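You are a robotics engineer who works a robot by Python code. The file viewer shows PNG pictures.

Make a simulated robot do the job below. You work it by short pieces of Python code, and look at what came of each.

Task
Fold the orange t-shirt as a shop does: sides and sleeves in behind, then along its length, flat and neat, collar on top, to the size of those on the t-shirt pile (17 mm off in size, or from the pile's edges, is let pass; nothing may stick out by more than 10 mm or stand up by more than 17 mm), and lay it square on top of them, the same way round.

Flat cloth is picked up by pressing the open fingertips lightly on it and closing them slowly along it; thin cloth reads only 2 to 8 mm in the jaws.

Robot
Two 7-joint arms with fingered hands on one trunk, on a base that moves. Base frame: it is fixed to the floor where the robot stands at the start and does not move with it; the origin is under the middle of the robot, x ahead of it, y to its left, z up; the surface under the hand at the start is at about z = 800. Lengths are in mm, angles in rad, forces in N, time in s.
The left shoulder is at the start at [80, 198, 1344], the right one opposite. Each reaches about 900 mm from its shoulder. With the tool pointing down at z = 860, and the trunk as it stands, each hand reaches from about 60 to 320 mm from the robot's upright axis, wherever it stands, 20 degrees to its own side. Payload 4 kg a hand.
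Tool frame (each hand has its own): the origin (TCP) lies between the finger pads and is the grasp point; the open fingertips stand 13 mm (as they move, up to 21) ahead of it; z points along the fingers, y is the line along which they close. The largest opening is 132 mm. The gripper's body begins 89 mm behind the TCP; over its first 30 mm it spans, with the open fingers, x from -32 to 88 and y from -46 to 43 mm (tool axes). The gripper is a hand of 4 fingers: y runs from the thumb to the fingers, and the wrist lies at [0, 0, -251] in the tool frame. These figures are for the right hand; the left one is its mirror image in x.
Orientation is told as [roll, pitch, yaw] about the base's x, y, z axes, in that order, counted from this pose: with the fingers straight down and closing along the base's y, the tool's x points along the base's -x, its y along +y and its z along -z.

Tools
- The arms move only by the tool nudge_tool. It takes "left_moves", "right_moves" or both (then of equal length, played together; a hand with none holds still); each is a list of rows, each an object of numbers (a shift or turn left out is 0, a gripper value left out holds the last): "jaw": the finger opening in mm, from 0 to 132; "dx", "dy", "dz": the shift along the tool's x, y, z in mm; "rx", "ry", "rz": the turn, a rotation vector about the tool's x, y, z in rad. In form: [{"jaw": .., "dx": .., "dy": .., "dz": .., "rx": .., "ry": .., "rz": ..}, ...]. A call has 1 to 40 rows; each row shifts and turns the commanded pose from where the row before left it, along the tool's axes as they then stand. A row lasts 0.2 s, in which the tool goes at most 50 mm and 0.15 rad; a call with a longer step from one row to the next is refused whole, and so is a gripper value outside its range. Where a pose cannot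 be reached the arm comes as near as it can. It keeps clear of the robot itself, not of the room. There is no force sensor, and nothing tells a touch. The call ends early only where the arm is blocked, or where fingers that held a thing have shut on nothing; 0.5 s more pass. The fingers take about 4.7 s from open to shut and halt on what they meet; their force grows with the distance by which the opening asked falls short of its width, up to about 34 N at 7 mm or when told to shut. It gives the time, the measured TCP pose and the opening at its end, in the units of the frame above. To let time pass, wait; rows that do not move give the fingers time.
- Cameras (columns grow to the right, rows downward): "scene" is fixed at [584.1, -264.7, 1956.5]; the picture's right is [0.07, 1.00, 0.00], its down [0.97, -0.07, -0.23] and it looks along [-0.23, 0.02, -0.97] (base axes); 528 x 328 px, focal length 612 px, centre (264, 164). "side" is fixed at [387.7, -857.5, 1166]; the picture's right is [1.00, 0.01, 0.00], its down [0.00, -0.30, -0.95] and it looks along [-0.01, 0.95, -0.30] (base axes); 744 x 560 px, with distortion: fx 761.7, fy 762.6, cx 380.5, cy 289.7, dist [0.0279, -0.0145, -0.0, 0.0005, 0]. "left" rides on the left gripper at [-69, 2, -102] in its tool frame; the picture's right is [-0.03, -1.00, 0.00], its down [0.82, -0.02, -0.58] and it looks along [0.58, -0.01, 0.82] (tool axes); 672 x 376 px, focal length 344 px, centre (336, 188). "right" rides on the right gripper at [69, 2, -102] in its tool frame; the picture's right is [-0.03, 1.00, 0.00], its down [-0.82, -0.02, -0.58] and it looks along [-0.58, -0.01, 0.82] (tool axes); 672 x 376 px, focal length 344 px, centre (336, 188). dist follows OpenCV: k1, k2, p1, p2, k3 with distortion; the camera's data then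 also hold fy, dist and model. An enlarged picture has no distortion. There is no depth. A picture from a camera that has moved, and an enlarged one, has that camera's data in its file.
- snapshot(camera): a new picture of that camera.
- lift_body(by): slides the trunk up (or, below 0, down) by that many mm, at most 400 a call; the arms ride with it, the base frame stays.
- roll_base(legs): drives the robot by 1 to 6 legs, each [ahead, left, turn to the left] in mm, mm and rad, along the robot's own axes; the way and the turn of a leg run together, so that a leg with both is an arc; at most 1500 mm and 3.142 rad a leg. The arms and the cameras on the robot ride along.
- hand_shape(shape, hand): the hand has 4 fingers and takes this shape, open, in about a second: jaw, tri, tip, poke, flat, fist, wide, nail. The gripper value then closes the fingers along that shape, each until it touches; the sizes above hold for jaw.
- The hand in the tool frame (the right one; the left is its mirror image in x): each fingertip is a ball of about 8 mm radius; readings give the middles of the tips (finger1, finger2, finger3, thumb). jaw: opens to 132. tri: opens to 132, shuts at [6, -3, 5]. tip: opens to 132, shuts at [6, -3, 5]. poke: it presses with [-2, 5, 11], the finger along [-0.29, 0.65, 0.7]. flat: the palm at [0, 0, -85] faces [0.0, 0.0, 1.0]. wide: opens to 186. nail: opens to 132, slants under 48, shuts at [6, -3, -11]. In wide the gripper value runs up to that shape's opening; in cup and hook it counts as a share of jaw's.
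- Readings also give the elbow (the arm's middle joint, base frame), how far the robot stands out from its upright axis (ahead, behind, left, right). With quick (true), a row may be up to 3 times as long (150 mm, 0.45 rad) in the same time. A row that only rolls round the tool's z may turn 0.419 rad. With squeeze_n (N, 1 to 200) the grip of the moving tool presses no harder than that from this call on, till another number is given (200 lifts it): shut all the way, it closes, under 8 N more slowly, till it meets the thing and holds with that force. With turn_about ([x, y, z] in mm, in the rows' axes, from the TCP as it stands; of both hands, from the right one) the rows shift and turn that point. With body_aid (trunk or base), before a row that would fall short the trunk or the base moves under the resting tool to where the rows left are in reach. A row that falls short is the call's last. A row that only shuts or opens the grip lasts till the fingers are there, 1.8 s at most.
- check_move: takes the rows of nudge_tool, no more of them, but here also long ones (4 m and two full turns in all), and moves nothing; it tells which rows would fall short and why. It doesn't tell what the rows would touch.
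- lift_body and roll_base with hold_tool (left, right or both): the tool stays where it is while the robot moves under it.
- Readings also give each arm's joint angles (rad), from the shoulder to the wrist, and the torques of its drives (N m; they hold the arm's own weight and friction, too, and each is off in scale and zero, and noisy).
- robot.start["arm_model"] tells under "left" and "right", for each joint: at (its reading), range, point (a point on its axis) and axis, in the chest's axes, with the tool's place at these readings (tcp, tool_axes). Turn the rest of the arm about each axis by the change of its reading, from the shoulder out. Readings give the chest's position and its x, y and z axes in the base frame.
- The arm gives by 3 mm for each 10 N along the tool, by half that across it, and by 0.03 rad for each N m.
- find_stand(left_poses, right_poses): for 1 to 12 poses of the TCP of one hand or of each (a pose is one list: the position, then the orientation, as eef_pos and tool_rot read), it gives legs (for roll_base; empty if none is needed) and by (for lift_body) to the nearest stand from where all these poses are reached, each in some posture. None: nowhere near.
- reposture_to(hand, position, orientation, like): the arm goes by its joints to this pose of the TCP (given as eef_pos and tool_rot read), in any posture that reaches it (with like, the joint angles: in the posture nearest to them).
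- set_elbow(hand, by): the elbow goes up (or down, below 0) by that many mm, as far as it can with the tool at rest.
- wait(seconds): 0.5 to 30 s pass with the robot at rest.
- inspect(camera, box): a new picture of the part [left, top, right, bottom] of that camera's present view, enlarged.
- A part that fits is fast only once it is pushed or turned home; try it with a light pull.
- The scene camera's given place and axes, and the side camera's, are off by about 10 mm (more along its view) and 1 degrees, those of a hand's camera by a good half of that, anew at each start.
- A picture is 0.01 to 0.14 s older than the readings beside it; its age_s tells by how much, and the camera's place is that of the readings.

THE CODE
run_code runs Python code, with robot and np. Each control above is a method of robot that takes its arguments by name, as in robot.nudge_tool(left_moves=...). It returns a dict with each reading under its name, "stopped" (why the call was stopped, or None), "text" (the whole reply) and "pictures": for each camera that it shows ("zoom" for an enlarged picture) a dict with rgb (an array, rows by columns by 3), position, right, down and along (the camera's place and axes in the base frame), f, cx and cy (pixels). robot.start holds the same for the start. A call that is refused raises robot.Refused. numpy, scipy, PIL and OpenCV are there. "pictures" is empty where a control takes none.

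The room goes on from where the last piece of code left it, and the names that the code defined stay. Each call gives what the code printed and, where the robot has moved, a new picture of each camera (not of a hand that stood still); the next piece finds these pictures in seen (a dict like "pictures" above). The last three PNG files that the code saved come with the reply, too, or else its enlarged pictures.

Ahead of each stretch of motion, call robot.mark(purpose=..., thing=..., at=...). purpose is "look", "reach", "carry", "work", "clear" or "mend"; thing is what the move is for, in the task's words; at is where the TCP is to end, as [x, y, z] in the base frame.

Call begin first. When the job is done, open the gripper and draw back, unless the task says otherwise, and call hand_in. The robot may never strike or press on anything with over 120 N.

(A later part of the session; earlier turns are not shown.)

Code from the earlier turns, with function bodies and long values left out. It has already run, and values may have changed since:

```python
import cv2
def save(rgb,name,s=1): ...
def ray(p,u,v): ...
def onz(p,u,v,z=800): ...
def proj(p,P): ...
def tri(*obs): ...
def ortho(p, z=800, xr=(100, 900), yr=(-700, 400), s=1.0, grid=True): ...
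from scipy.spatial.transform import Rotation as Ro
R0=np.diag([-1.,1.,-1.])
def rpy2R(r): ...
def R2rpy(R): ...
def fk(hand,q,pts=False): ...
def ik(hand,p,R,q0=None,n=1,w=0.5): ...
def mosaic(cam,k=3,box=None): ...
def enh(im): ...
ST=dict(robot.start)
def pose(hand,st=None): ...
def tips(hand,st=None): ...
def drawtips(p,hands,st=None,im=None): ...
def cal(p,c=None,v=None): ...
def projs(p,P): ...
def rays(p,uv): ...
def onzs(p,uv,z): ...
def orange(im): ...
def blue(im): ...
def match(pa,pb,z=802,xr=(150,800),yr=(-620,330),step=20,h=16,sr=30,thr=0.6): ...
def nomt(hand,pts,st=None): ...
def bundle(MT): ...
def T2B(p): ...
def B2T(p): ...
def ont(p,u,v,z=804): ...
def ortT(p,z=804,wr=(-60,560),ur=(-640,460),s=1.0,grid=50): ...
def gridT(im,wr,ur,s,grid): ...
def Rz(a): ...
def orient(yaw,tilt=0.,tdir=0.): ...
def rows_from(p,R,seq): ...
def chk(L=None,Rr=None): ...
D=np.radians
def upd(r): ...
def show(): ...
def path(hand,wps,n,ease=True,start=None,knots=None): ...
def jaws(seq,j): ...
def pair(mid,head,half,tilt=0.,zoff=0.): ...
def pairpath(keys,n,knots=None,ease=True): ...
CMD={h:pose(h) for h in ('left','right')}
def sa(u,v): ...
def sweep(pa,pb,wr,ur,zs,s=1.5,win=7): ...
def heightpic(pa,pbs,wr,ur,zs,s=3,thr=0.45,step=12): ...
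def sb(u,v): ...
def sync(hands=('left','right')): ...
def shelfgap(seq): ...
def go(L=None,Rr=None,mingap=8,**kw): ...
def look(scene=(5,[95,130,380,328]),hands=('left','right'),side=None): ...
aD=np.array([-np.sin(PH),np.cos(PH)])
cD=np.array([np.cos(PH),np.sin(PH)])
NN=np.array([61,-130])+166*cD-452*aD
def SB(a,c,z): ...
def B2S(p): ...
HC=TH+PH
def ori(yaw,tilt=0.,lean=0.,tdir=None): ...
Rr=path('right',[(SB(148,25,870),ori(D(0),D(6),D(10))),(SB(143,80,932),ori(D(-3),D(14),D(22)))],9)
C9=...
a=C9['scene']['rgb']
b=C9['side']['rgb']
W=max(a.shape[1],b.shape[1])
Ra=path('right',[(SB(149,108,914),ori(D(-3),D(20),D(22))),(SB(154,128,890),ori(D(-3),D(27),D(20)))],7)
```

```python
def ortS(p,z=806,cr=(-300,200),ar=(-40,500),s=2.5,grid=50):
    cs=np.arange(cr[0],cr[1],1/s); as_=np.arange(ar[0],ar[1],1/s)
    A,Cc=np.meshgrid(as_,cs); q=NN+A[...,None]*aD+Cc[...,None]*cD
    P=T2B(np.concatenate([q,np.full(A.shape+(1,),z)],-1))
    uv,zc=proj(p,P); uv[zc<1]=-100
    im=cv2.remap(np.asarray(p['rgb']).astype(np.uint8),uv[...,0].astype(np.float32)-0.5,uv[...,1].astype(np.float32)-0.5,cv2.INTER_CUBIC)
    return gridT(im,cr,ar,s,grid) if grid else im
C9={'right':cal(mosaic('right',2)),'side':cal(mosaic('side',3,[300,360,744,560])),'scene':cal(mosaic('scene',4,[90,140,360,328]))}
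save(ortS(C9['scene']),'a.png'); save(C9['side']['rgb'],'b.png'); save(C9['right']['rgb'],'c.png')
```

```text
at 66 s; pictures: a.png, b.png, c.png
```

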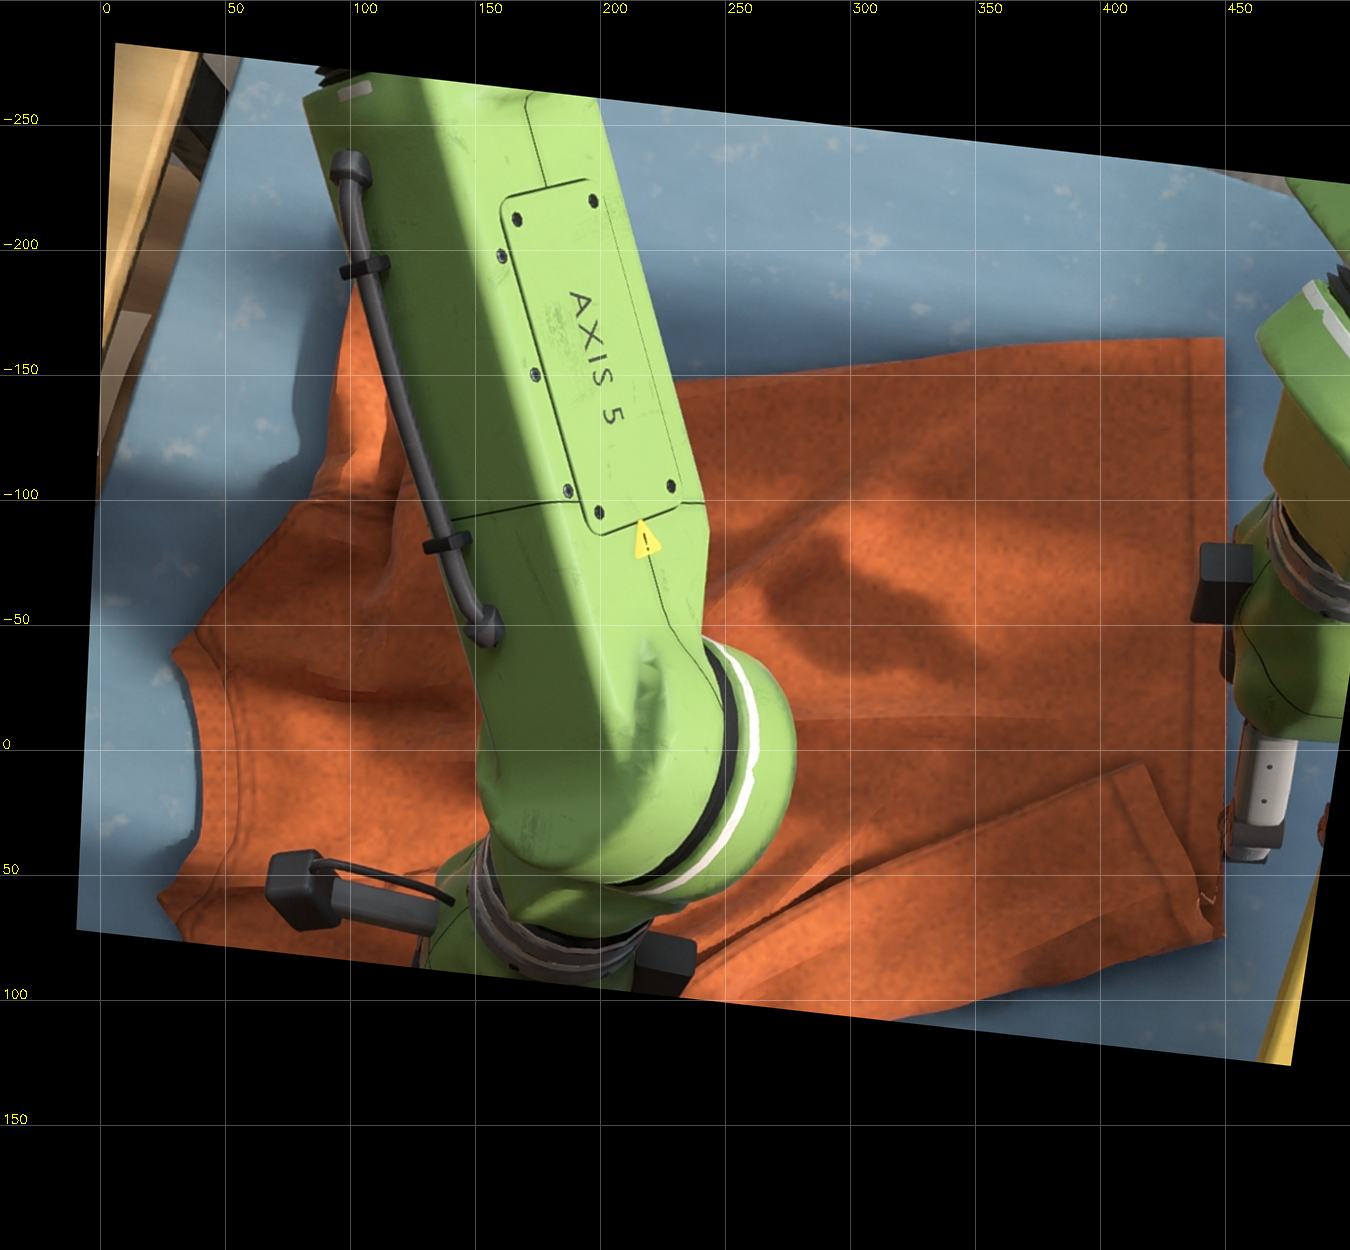

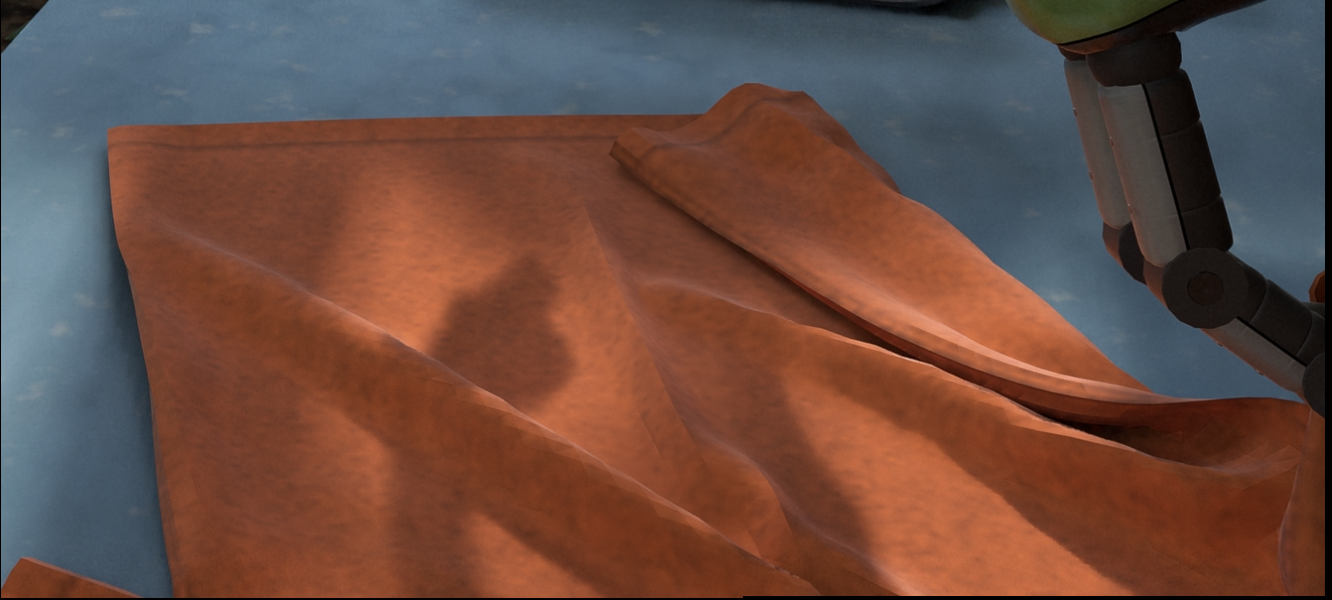

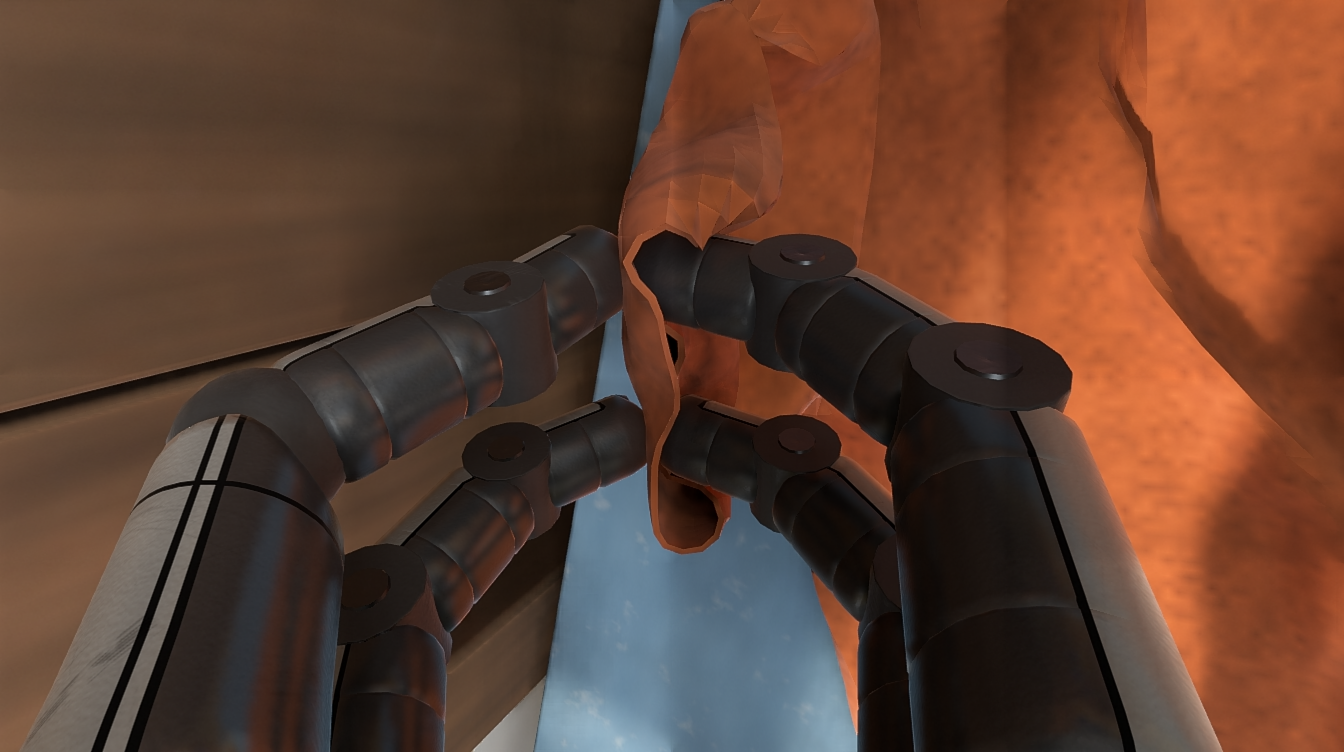

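```python
Ra=path('right',[(SB(154,85,902),ori(D(-6),D(22),D(17))),(SB(154,35,880),ori(D(-16),D(20),D(9))),(SB(154,2,845),ori(D(-25),D(20),D(2))),(SB(154,-8,828),ori(D(-27),D(20),0))],12)
robot.mark(purpose='work',thing='orange t-shirt',at=Ra[-1][0].round(0).tolist())
r=go(None,Ra); show()
```

```text
left T [218.4 -67.6 900.4] err [0.5 0.2 0.4] rot err [ 0.002 -0.002  0.   ] jaw 47.2 tipz [4.8 4.7 6.2 6. ] low [877.1 876.8 897.3 897.9] tq [-0.22, 13.75, 11.97, 6.63, 0.04, -0.38, 0.0]
right T [ 303.4 -364.5  828.2] err [0.1 0.1 0.2] rot err [ 0.002 -0.006  0.003] jaw 14.8 tipz [0.4 0.6 1.9 2.3] low [815.3 820.3 823.5 817.9] tq [-0.32, 12.63, 11.2, 5.68, -0.11, -0.3, 0.28]
t 69.4 base [-121.5, -327.6, -0.005] chest [-116.5, -324.4, 1364.0]
at 69 s; pictures: scene, right, side
```

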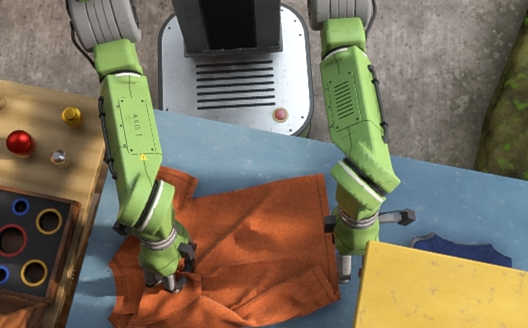

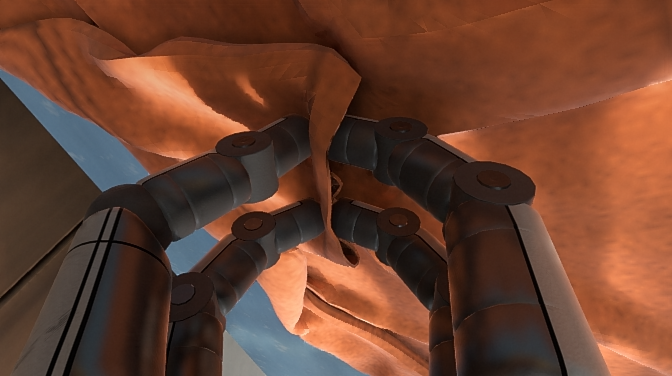

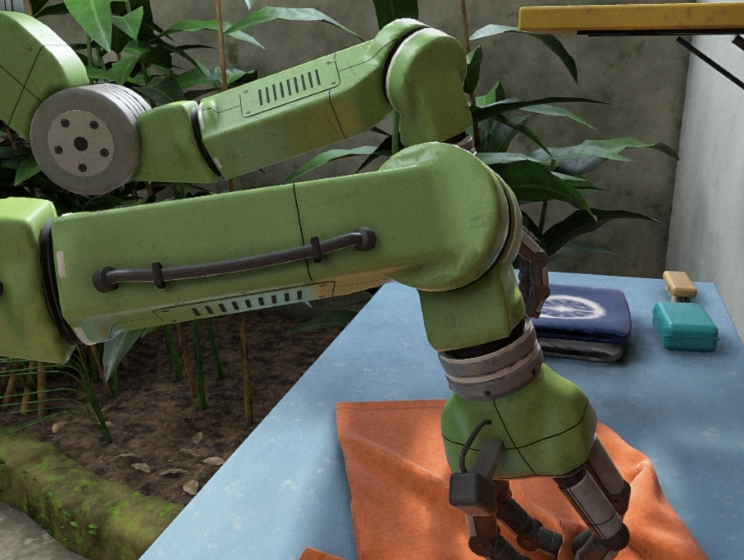

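```python
C9={'right':cal(mosaic('right',2)),'side':cal(mosaic('side',3,[300,360,744,560])),'scene':cal(mosaic('scene',4,[90,140,360,328])),'left':cal(mosaic('left',3,[200,60,520,376]))}
save(ortS(C9['scene'],z=810),'a.png'); save(np.vstack([ortS(C9['side'],z=810,cr=(-20,180)),ortS(C9['left'],z=810,cr=(-20,180)),ortS(C9['right'],z=810,cr=(-20,180))]),'b.png'); save(C9['right']['rgb'],'c.png')
```

```text
at 69 s; pictures: a.png, b.png, c.png
```

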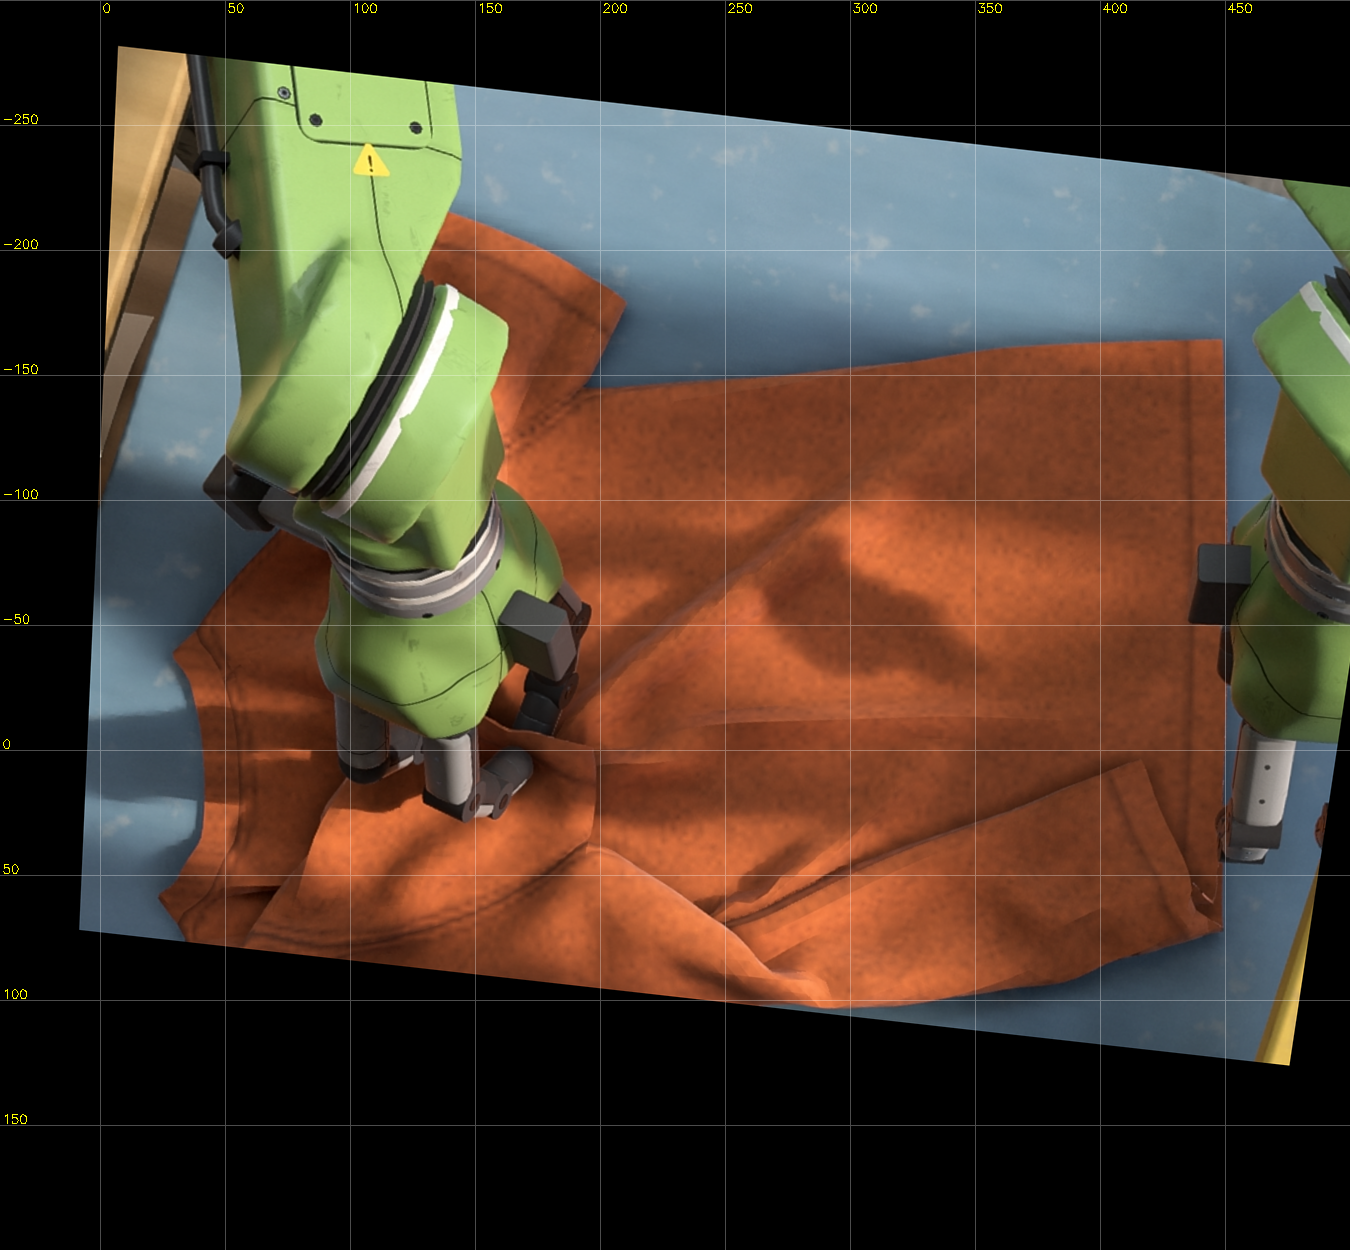

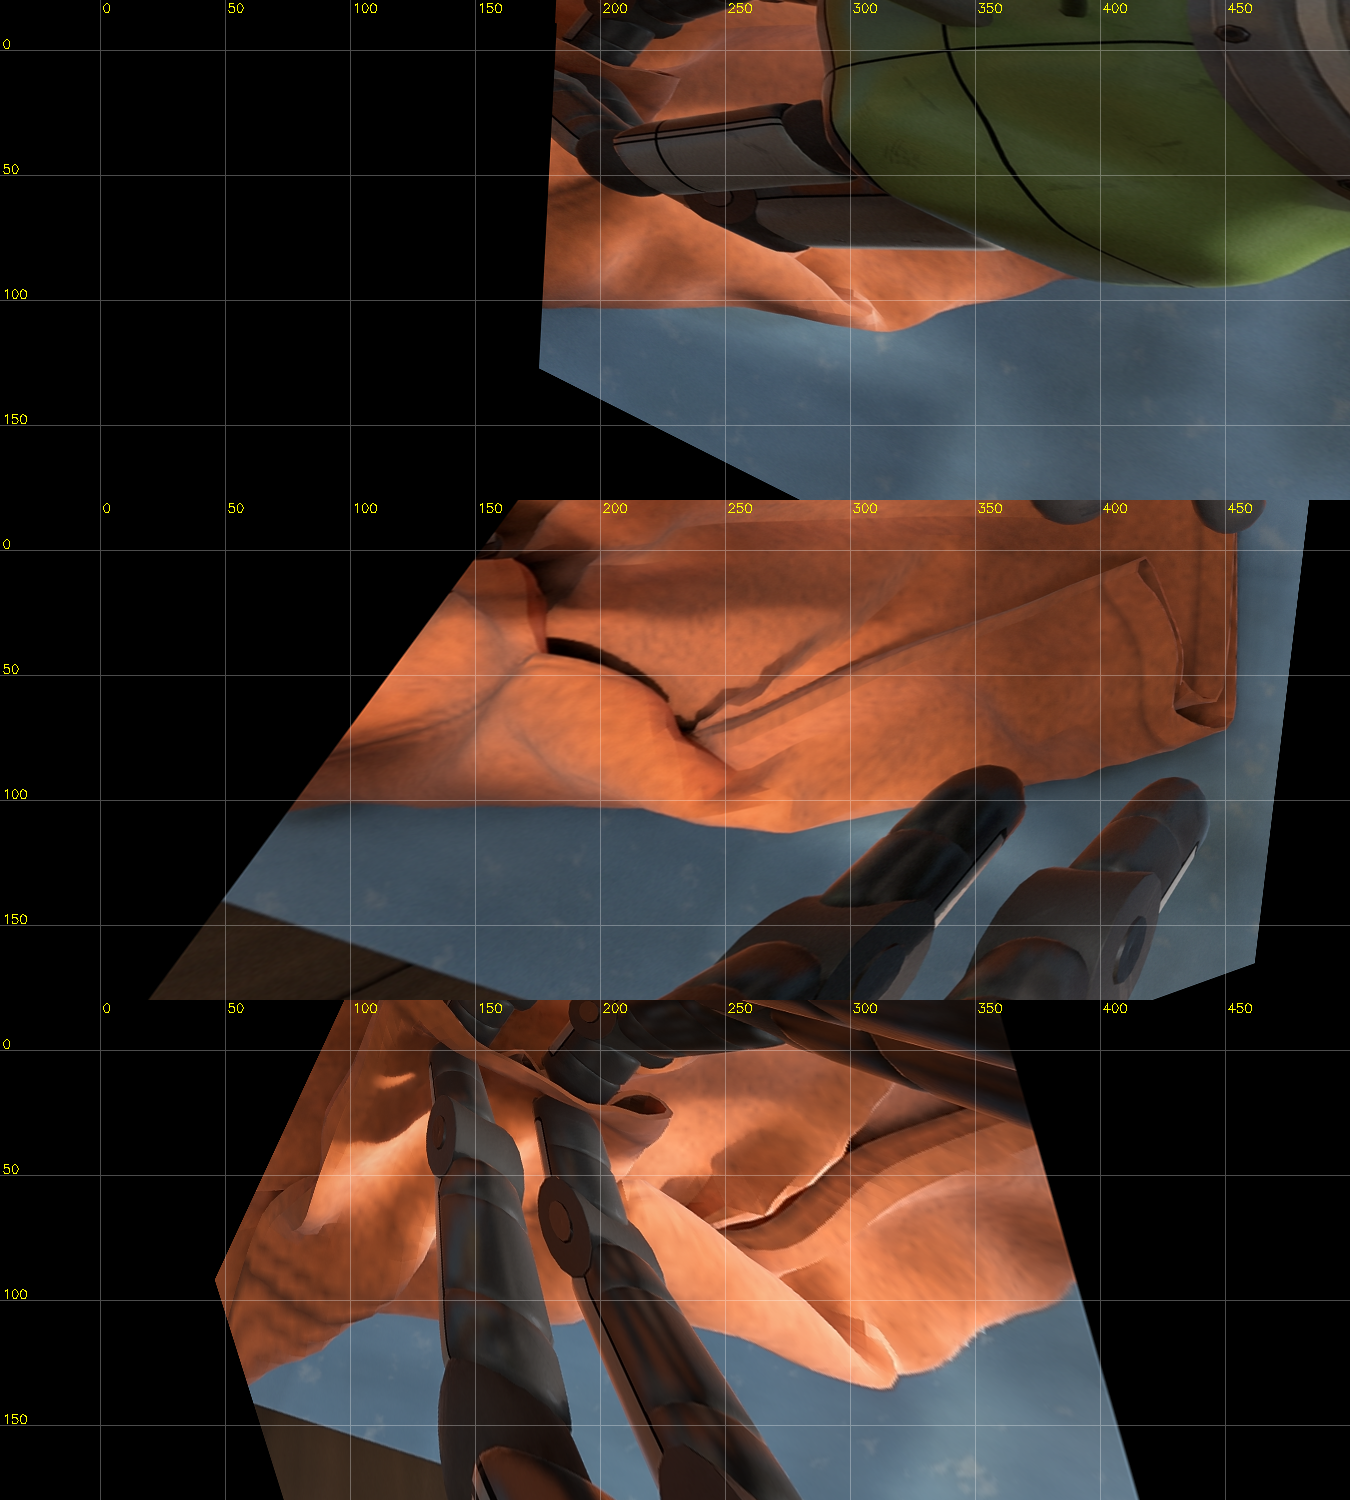

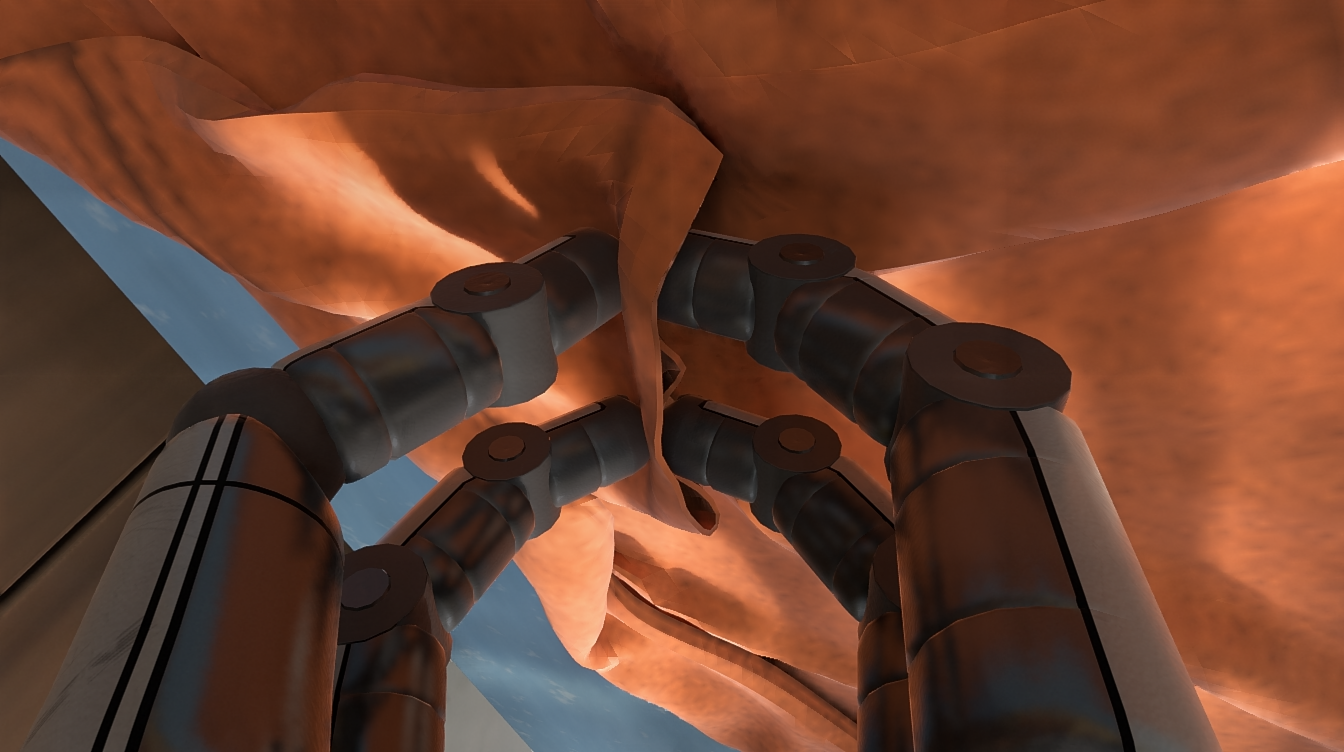

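```python
def sweepS(pa,pb,cr,ar,zs,s=1.5,win=7):
    def e(im):
        g=cv2.cvtColor(im,cv2.COLOR_RGB2GRAY).astype(np.float32); b=cv2.GaussianBlur(g,(0,0),3*s)
        return (cv2.GaussianBlur(g,(0,0),0.8*s)-b)/(b+10)
    S=[]
    for z in zs:
        A=ortS(pa,z,cr,ar,s,0); B=ortS(pb,z,cr,ar,s,0); a,b=np.clip(e(A),-.06,.06),np.clip(e(B),-.06,.06)
        G=lambda x: cv2.GaussianBlur(x,(0,0),win*s*0.6)
        n=G(a*b)/np.sqrt(G(a*a)*G(b*b)+1e-12)
        S.append(np.where(orange(A)&orange(B),n,-1))
    S=np.array(S); return np.array(zs)[S.argmax(0)],S.max(0)
def hpS(pa,pbs,cr,ar,zs=np.arange(800,846,1.0),s=3,thr=0.5,step=12,z=None):
    Zs=[];Ss=[]
    for pb in pbs:
        Z,S=sweepS(pa,pb,cr,ar,zs); Zs.append(Z); Ss.append(S)
    Ss=np.array(Ss); k=Ss.argmax(0); Z=np.take_along_axis(np.array(Zs),k[None],0)[0]; S=Ss.max(0)
    im=ortS(pa,float(np.median(Z[S>thr])) if z is None else z,cr,ar,s,25)
    for w in np.arange(cr[0]+6,cr[1]-3,step):
        for u in np.arange(ar[0]+6,ar[1]-3,step):
            i,j=int((w-cr[0])*1.5),int((u-ar[0])*1.5)
            if S[i,j]>thr: cv2.putText(im,str(int(round(Z[i,j]-800))),(int((u-ar[0])*s)-8,int((w-cr[0])*s)+4),0,0.45,(0,255,255),1,cv2.LINE_AA)
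    return im
sc=cal(mosaic('scene',6,[190,230,350,328]))
save(hpS(sc,[C9['left'],C9['side']],(-40,115),(210,465),s=5.5,step=7),'a.png')
```

```text
at 69 s; pictures: a.png
```

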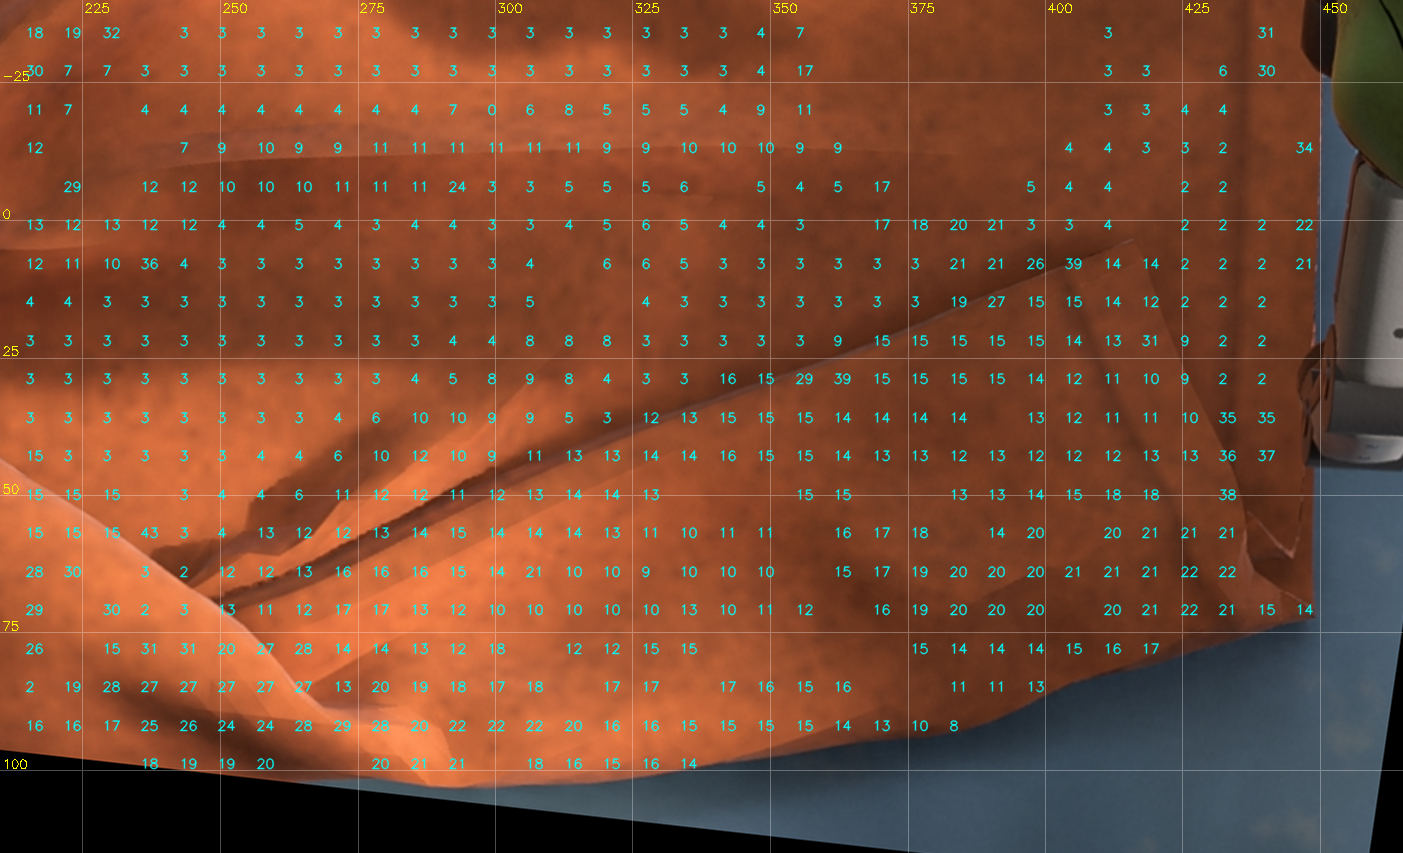

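```python
YL=D(-90+18.4)
gl=SB(425,43,817.7)
L=jaws(path('left',[(SB(440,0,866),ori(D(-35),D(15))),(SB(426,40,843),ori(D(-62),D(7))),(gl,ori(YL))],12),26)
go(L,None,dry=True)
robot.mark(purpose='mend',thing='orange t-shirt',at=gl.round(0).tolist())
r=go(L,None); show()
a=robot.inspect(camera='left',box=[180,40,480,300])
```

```text
shelf gap 9
left_moves 12 16.2 0.134
every row is in reach
left T [270.9 -90.8 817.9] err [ 2.8 -0.4  0.2] rot err [-0.001 -0.003 -0.002] jaw 25.9 tipz [5.4 4.8 4.7 4.5] low [804.5 805.  805.2 805.5] tq [-0.1, 18.69, 10.68, 4.63, 0.09, 0.02, 0.07]
right T [ 303.2 -365.   827.8] err [-0.3 -0.3 -0.2] rot err [ 0.002 -0.006  0.003] jaw 14.8 tipz [0.4 0.6 1.9 2.3] low [814.9 819.9 823.1 817.5] tq [-0.13, 11.94, 11.63, 6.21, -0.13, -0.15, 0.21]
t 72.3 base [-121.5, -327.6, -0.005] chest [-115.9, -325.1, 1364.1]
at 72 s; pictures: scene, left, side, 631_zoom.png
```

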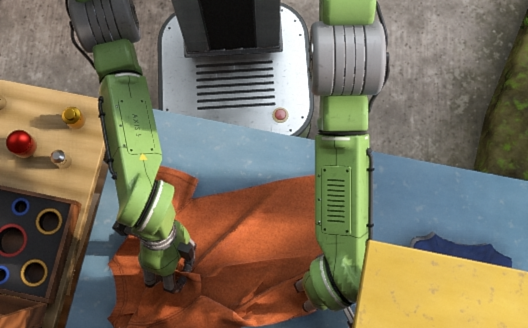

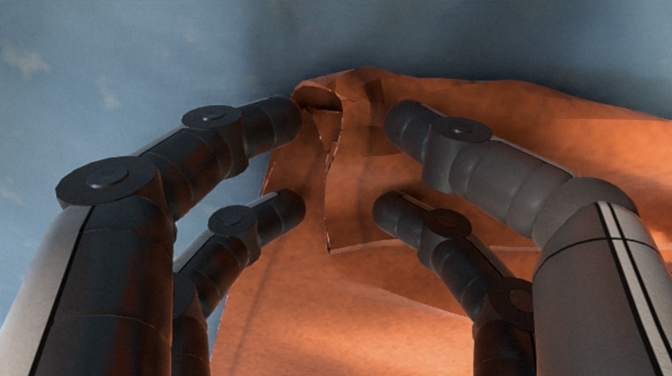

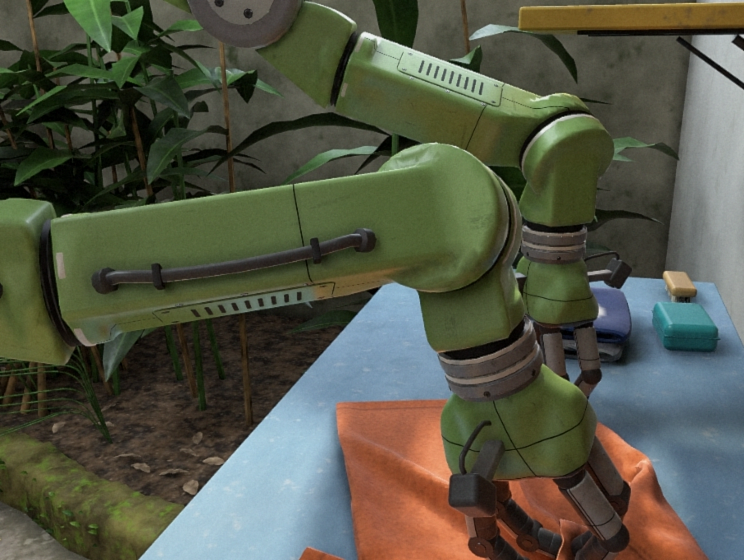

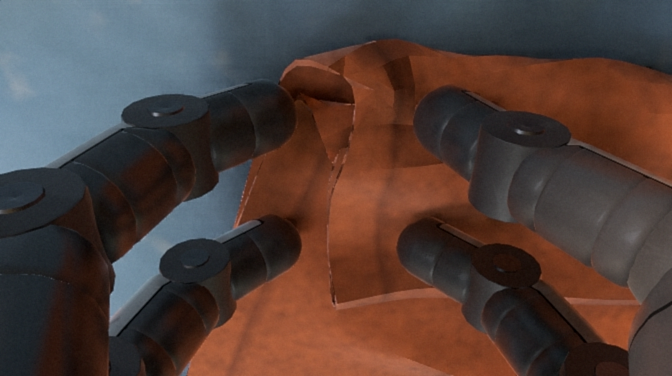

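```python
Q=ori(YL); iv=-Q[:,1]
seq=[(gl+iv*d+np.array([-3,0,-0.6]),Q,j) for d,j in [(0,26),(2.5,21),(5,16),(7,12),(9,0),(11,0),(12,0),(12,0)]]
robot.mark(purpose='mend',thing='orange t-shirt',at=seq[-1][0].round(0).tolist())
r=go(seq,None); show(); print(ST['left_fingertips'],B2S(pose('left')[0]))
a=robot.inspect(camera='left',box=[200,40,460,280])
```

```text
left T [ 272.5 -100.5  817.5] err [0.4 0.9 0.4] rot err [0.002 0.001 0.001] jaw 13.0 tipz [0.5 0.1 1.  2. ] low [809.  809.4 808.5 807.5] tq [-0.4, 20.62, 12.11, 5.64, 0.09, -0.07, 0.07]
right T [ 304.  -364.6  828. ] err [ 0.6 -0.1  0. ] rot err [ 0.003 -0.004  0.003] jaw 14.8 tipz [0.4 0.6 1.9 2.3] low [815.1 820.1 823.3 817.7] tq [-0.22, 12.61, 11.43, 5.9, -0.14, -0.25, 0.25]
t 74.5 base [-121.5, -327.6, -0.005] chest [-115.6, -324.6, 1363.2]
[[-17.6, 5.8, 0.5], [18.3, 4.5, 0.1], [18.2, -5.1, 1.0], [-17.5, -8.0, 2.0]] [414.68288684  44.24276784 817.5       ]
at 75 s; pictures: scene, left, side, 635_zoom.png
```

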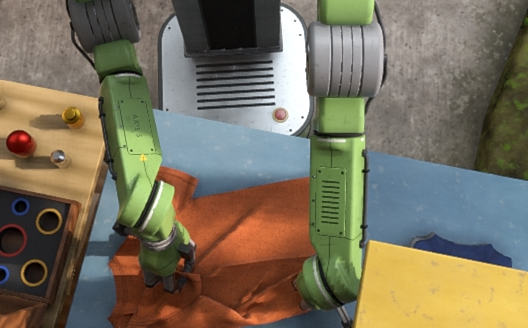

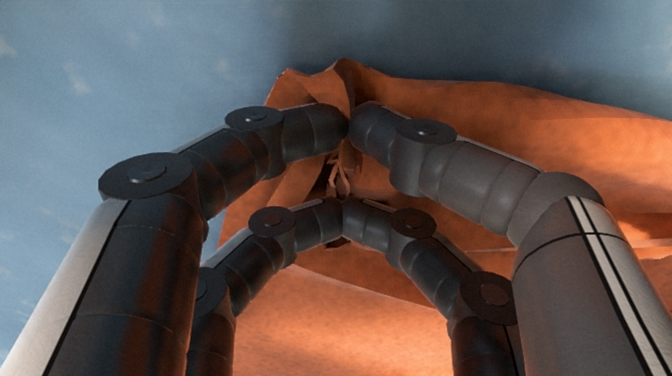

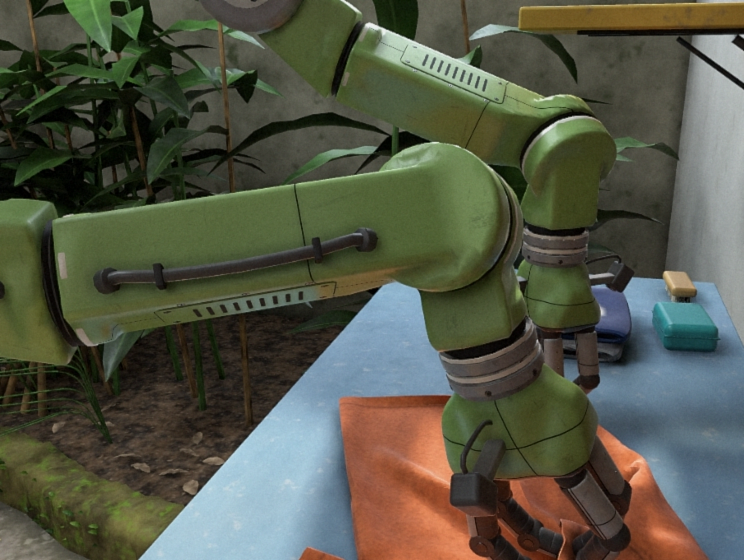

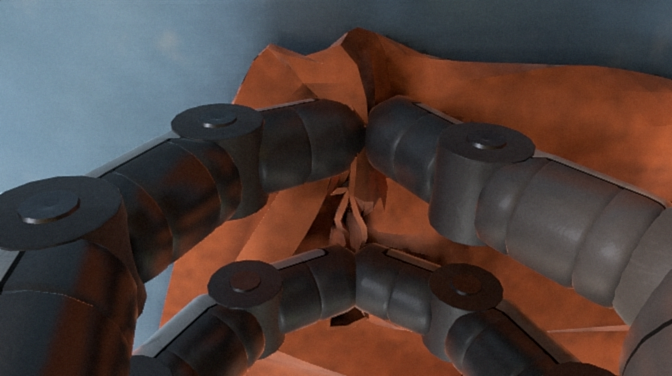

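```python
L=path('left',[(SB(420,48,830),ori(D(-77))),(SB(432,54,834),ori(D(-84),D(2)))],6)
robot.mark(purpose='mend',thing='orange t-shirt',at=L[-1][0].round(0).tolist())
r=go(L,None); show()
a=robot.inspect(camera='left',box=[170,20,490,300]); b=robot.inspect(camera='side',box=[440,330,680,510]); c=robot.inspect(camera='scene',box=[170,160,370,328])
```

```text
left T [273.  -80.6 835.1] err [-3.2  1.3  1.1] rot err [-0.001 -0.     0.005] jaw 13.0 tipz [0.5 0.9 1.  2. ] low [827.2 825.5 825.5 825.8] tq [-0.35, 21.45, 13.34, 6.53, 0.08, -0.23, -0.03]
right T [ 303.9 -364.6  828.1] err [ 0.5 -0.1  0.1] rot err [ 0.003 -0.004  0.003] jaw 14.8 tipz [0.4 0.6 1.9 2.3] low [815.2 820.2 823.4 817.8] tq [-0.23, 12.32, 11.6, 6.07, -0.17, -0.22, 0.23]
t 76.8 base [-121.5, -327.6, -0.005] chest [-115.7, -324.6, 1363.1]
at 77 s; pictures: scene, left, side, 639_zoom.png, 640_zoom.png, 641_zoom.png
```

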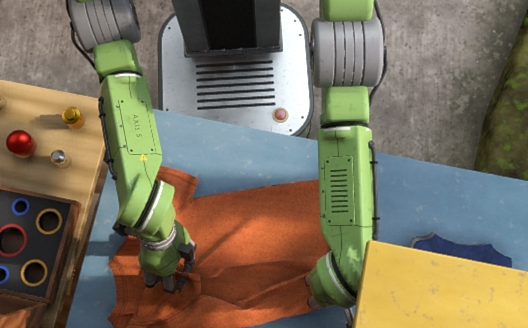

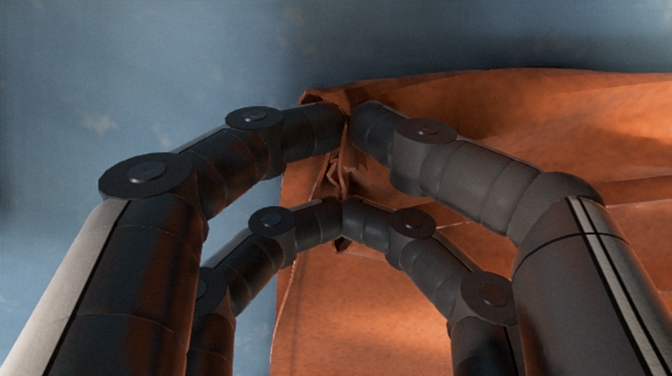

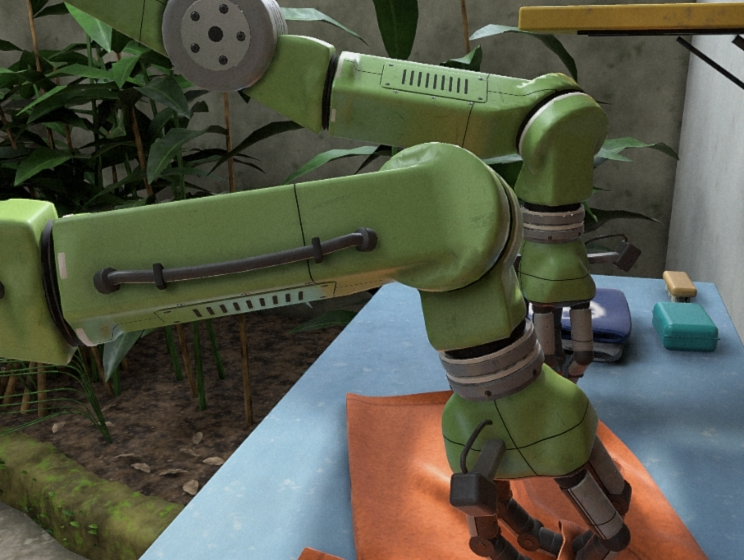

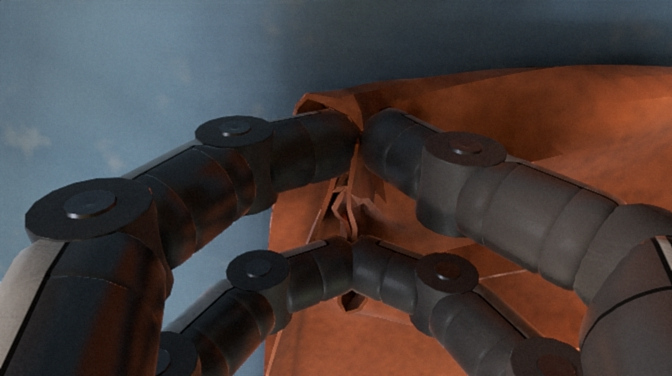

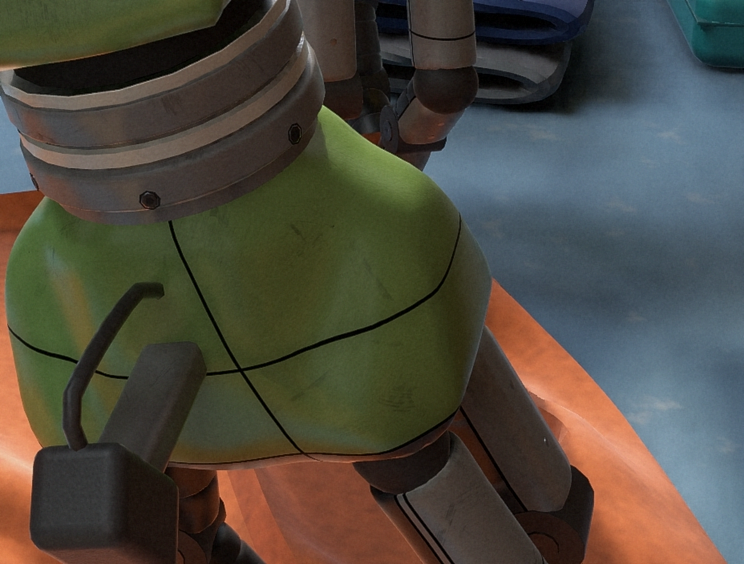

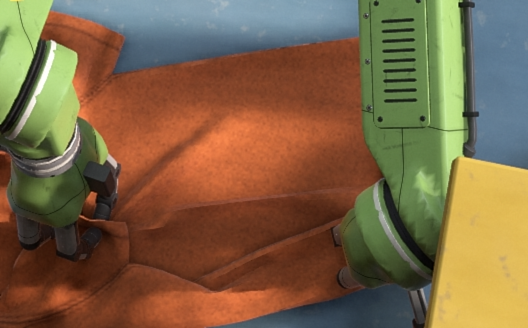

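```python
C9={'right':cal(mosaic('right',2)),'scene':cal(mosaic('scene',4,[90,140,360,328])),'left':cal(mosaic('left',3)),'side':cal(mosaic('side',3,[280,340,744,560]))}
save(ortS(C9['scene'],z=808,cr=(-260,130)),'a.png'); save(np.vstack([ortS(C9['side'],z=804,cr=(-200,140),ar=(150,520)),ortS(C9['left'],z=804,cr=(-200,140),ar=(150,520))]),'b.png'); save(C9['left']['rgb'][150:1128,700:1500],'c.png',1.2)
```

```text
at 77 s; pictures: a.png, b.png, c.png
```

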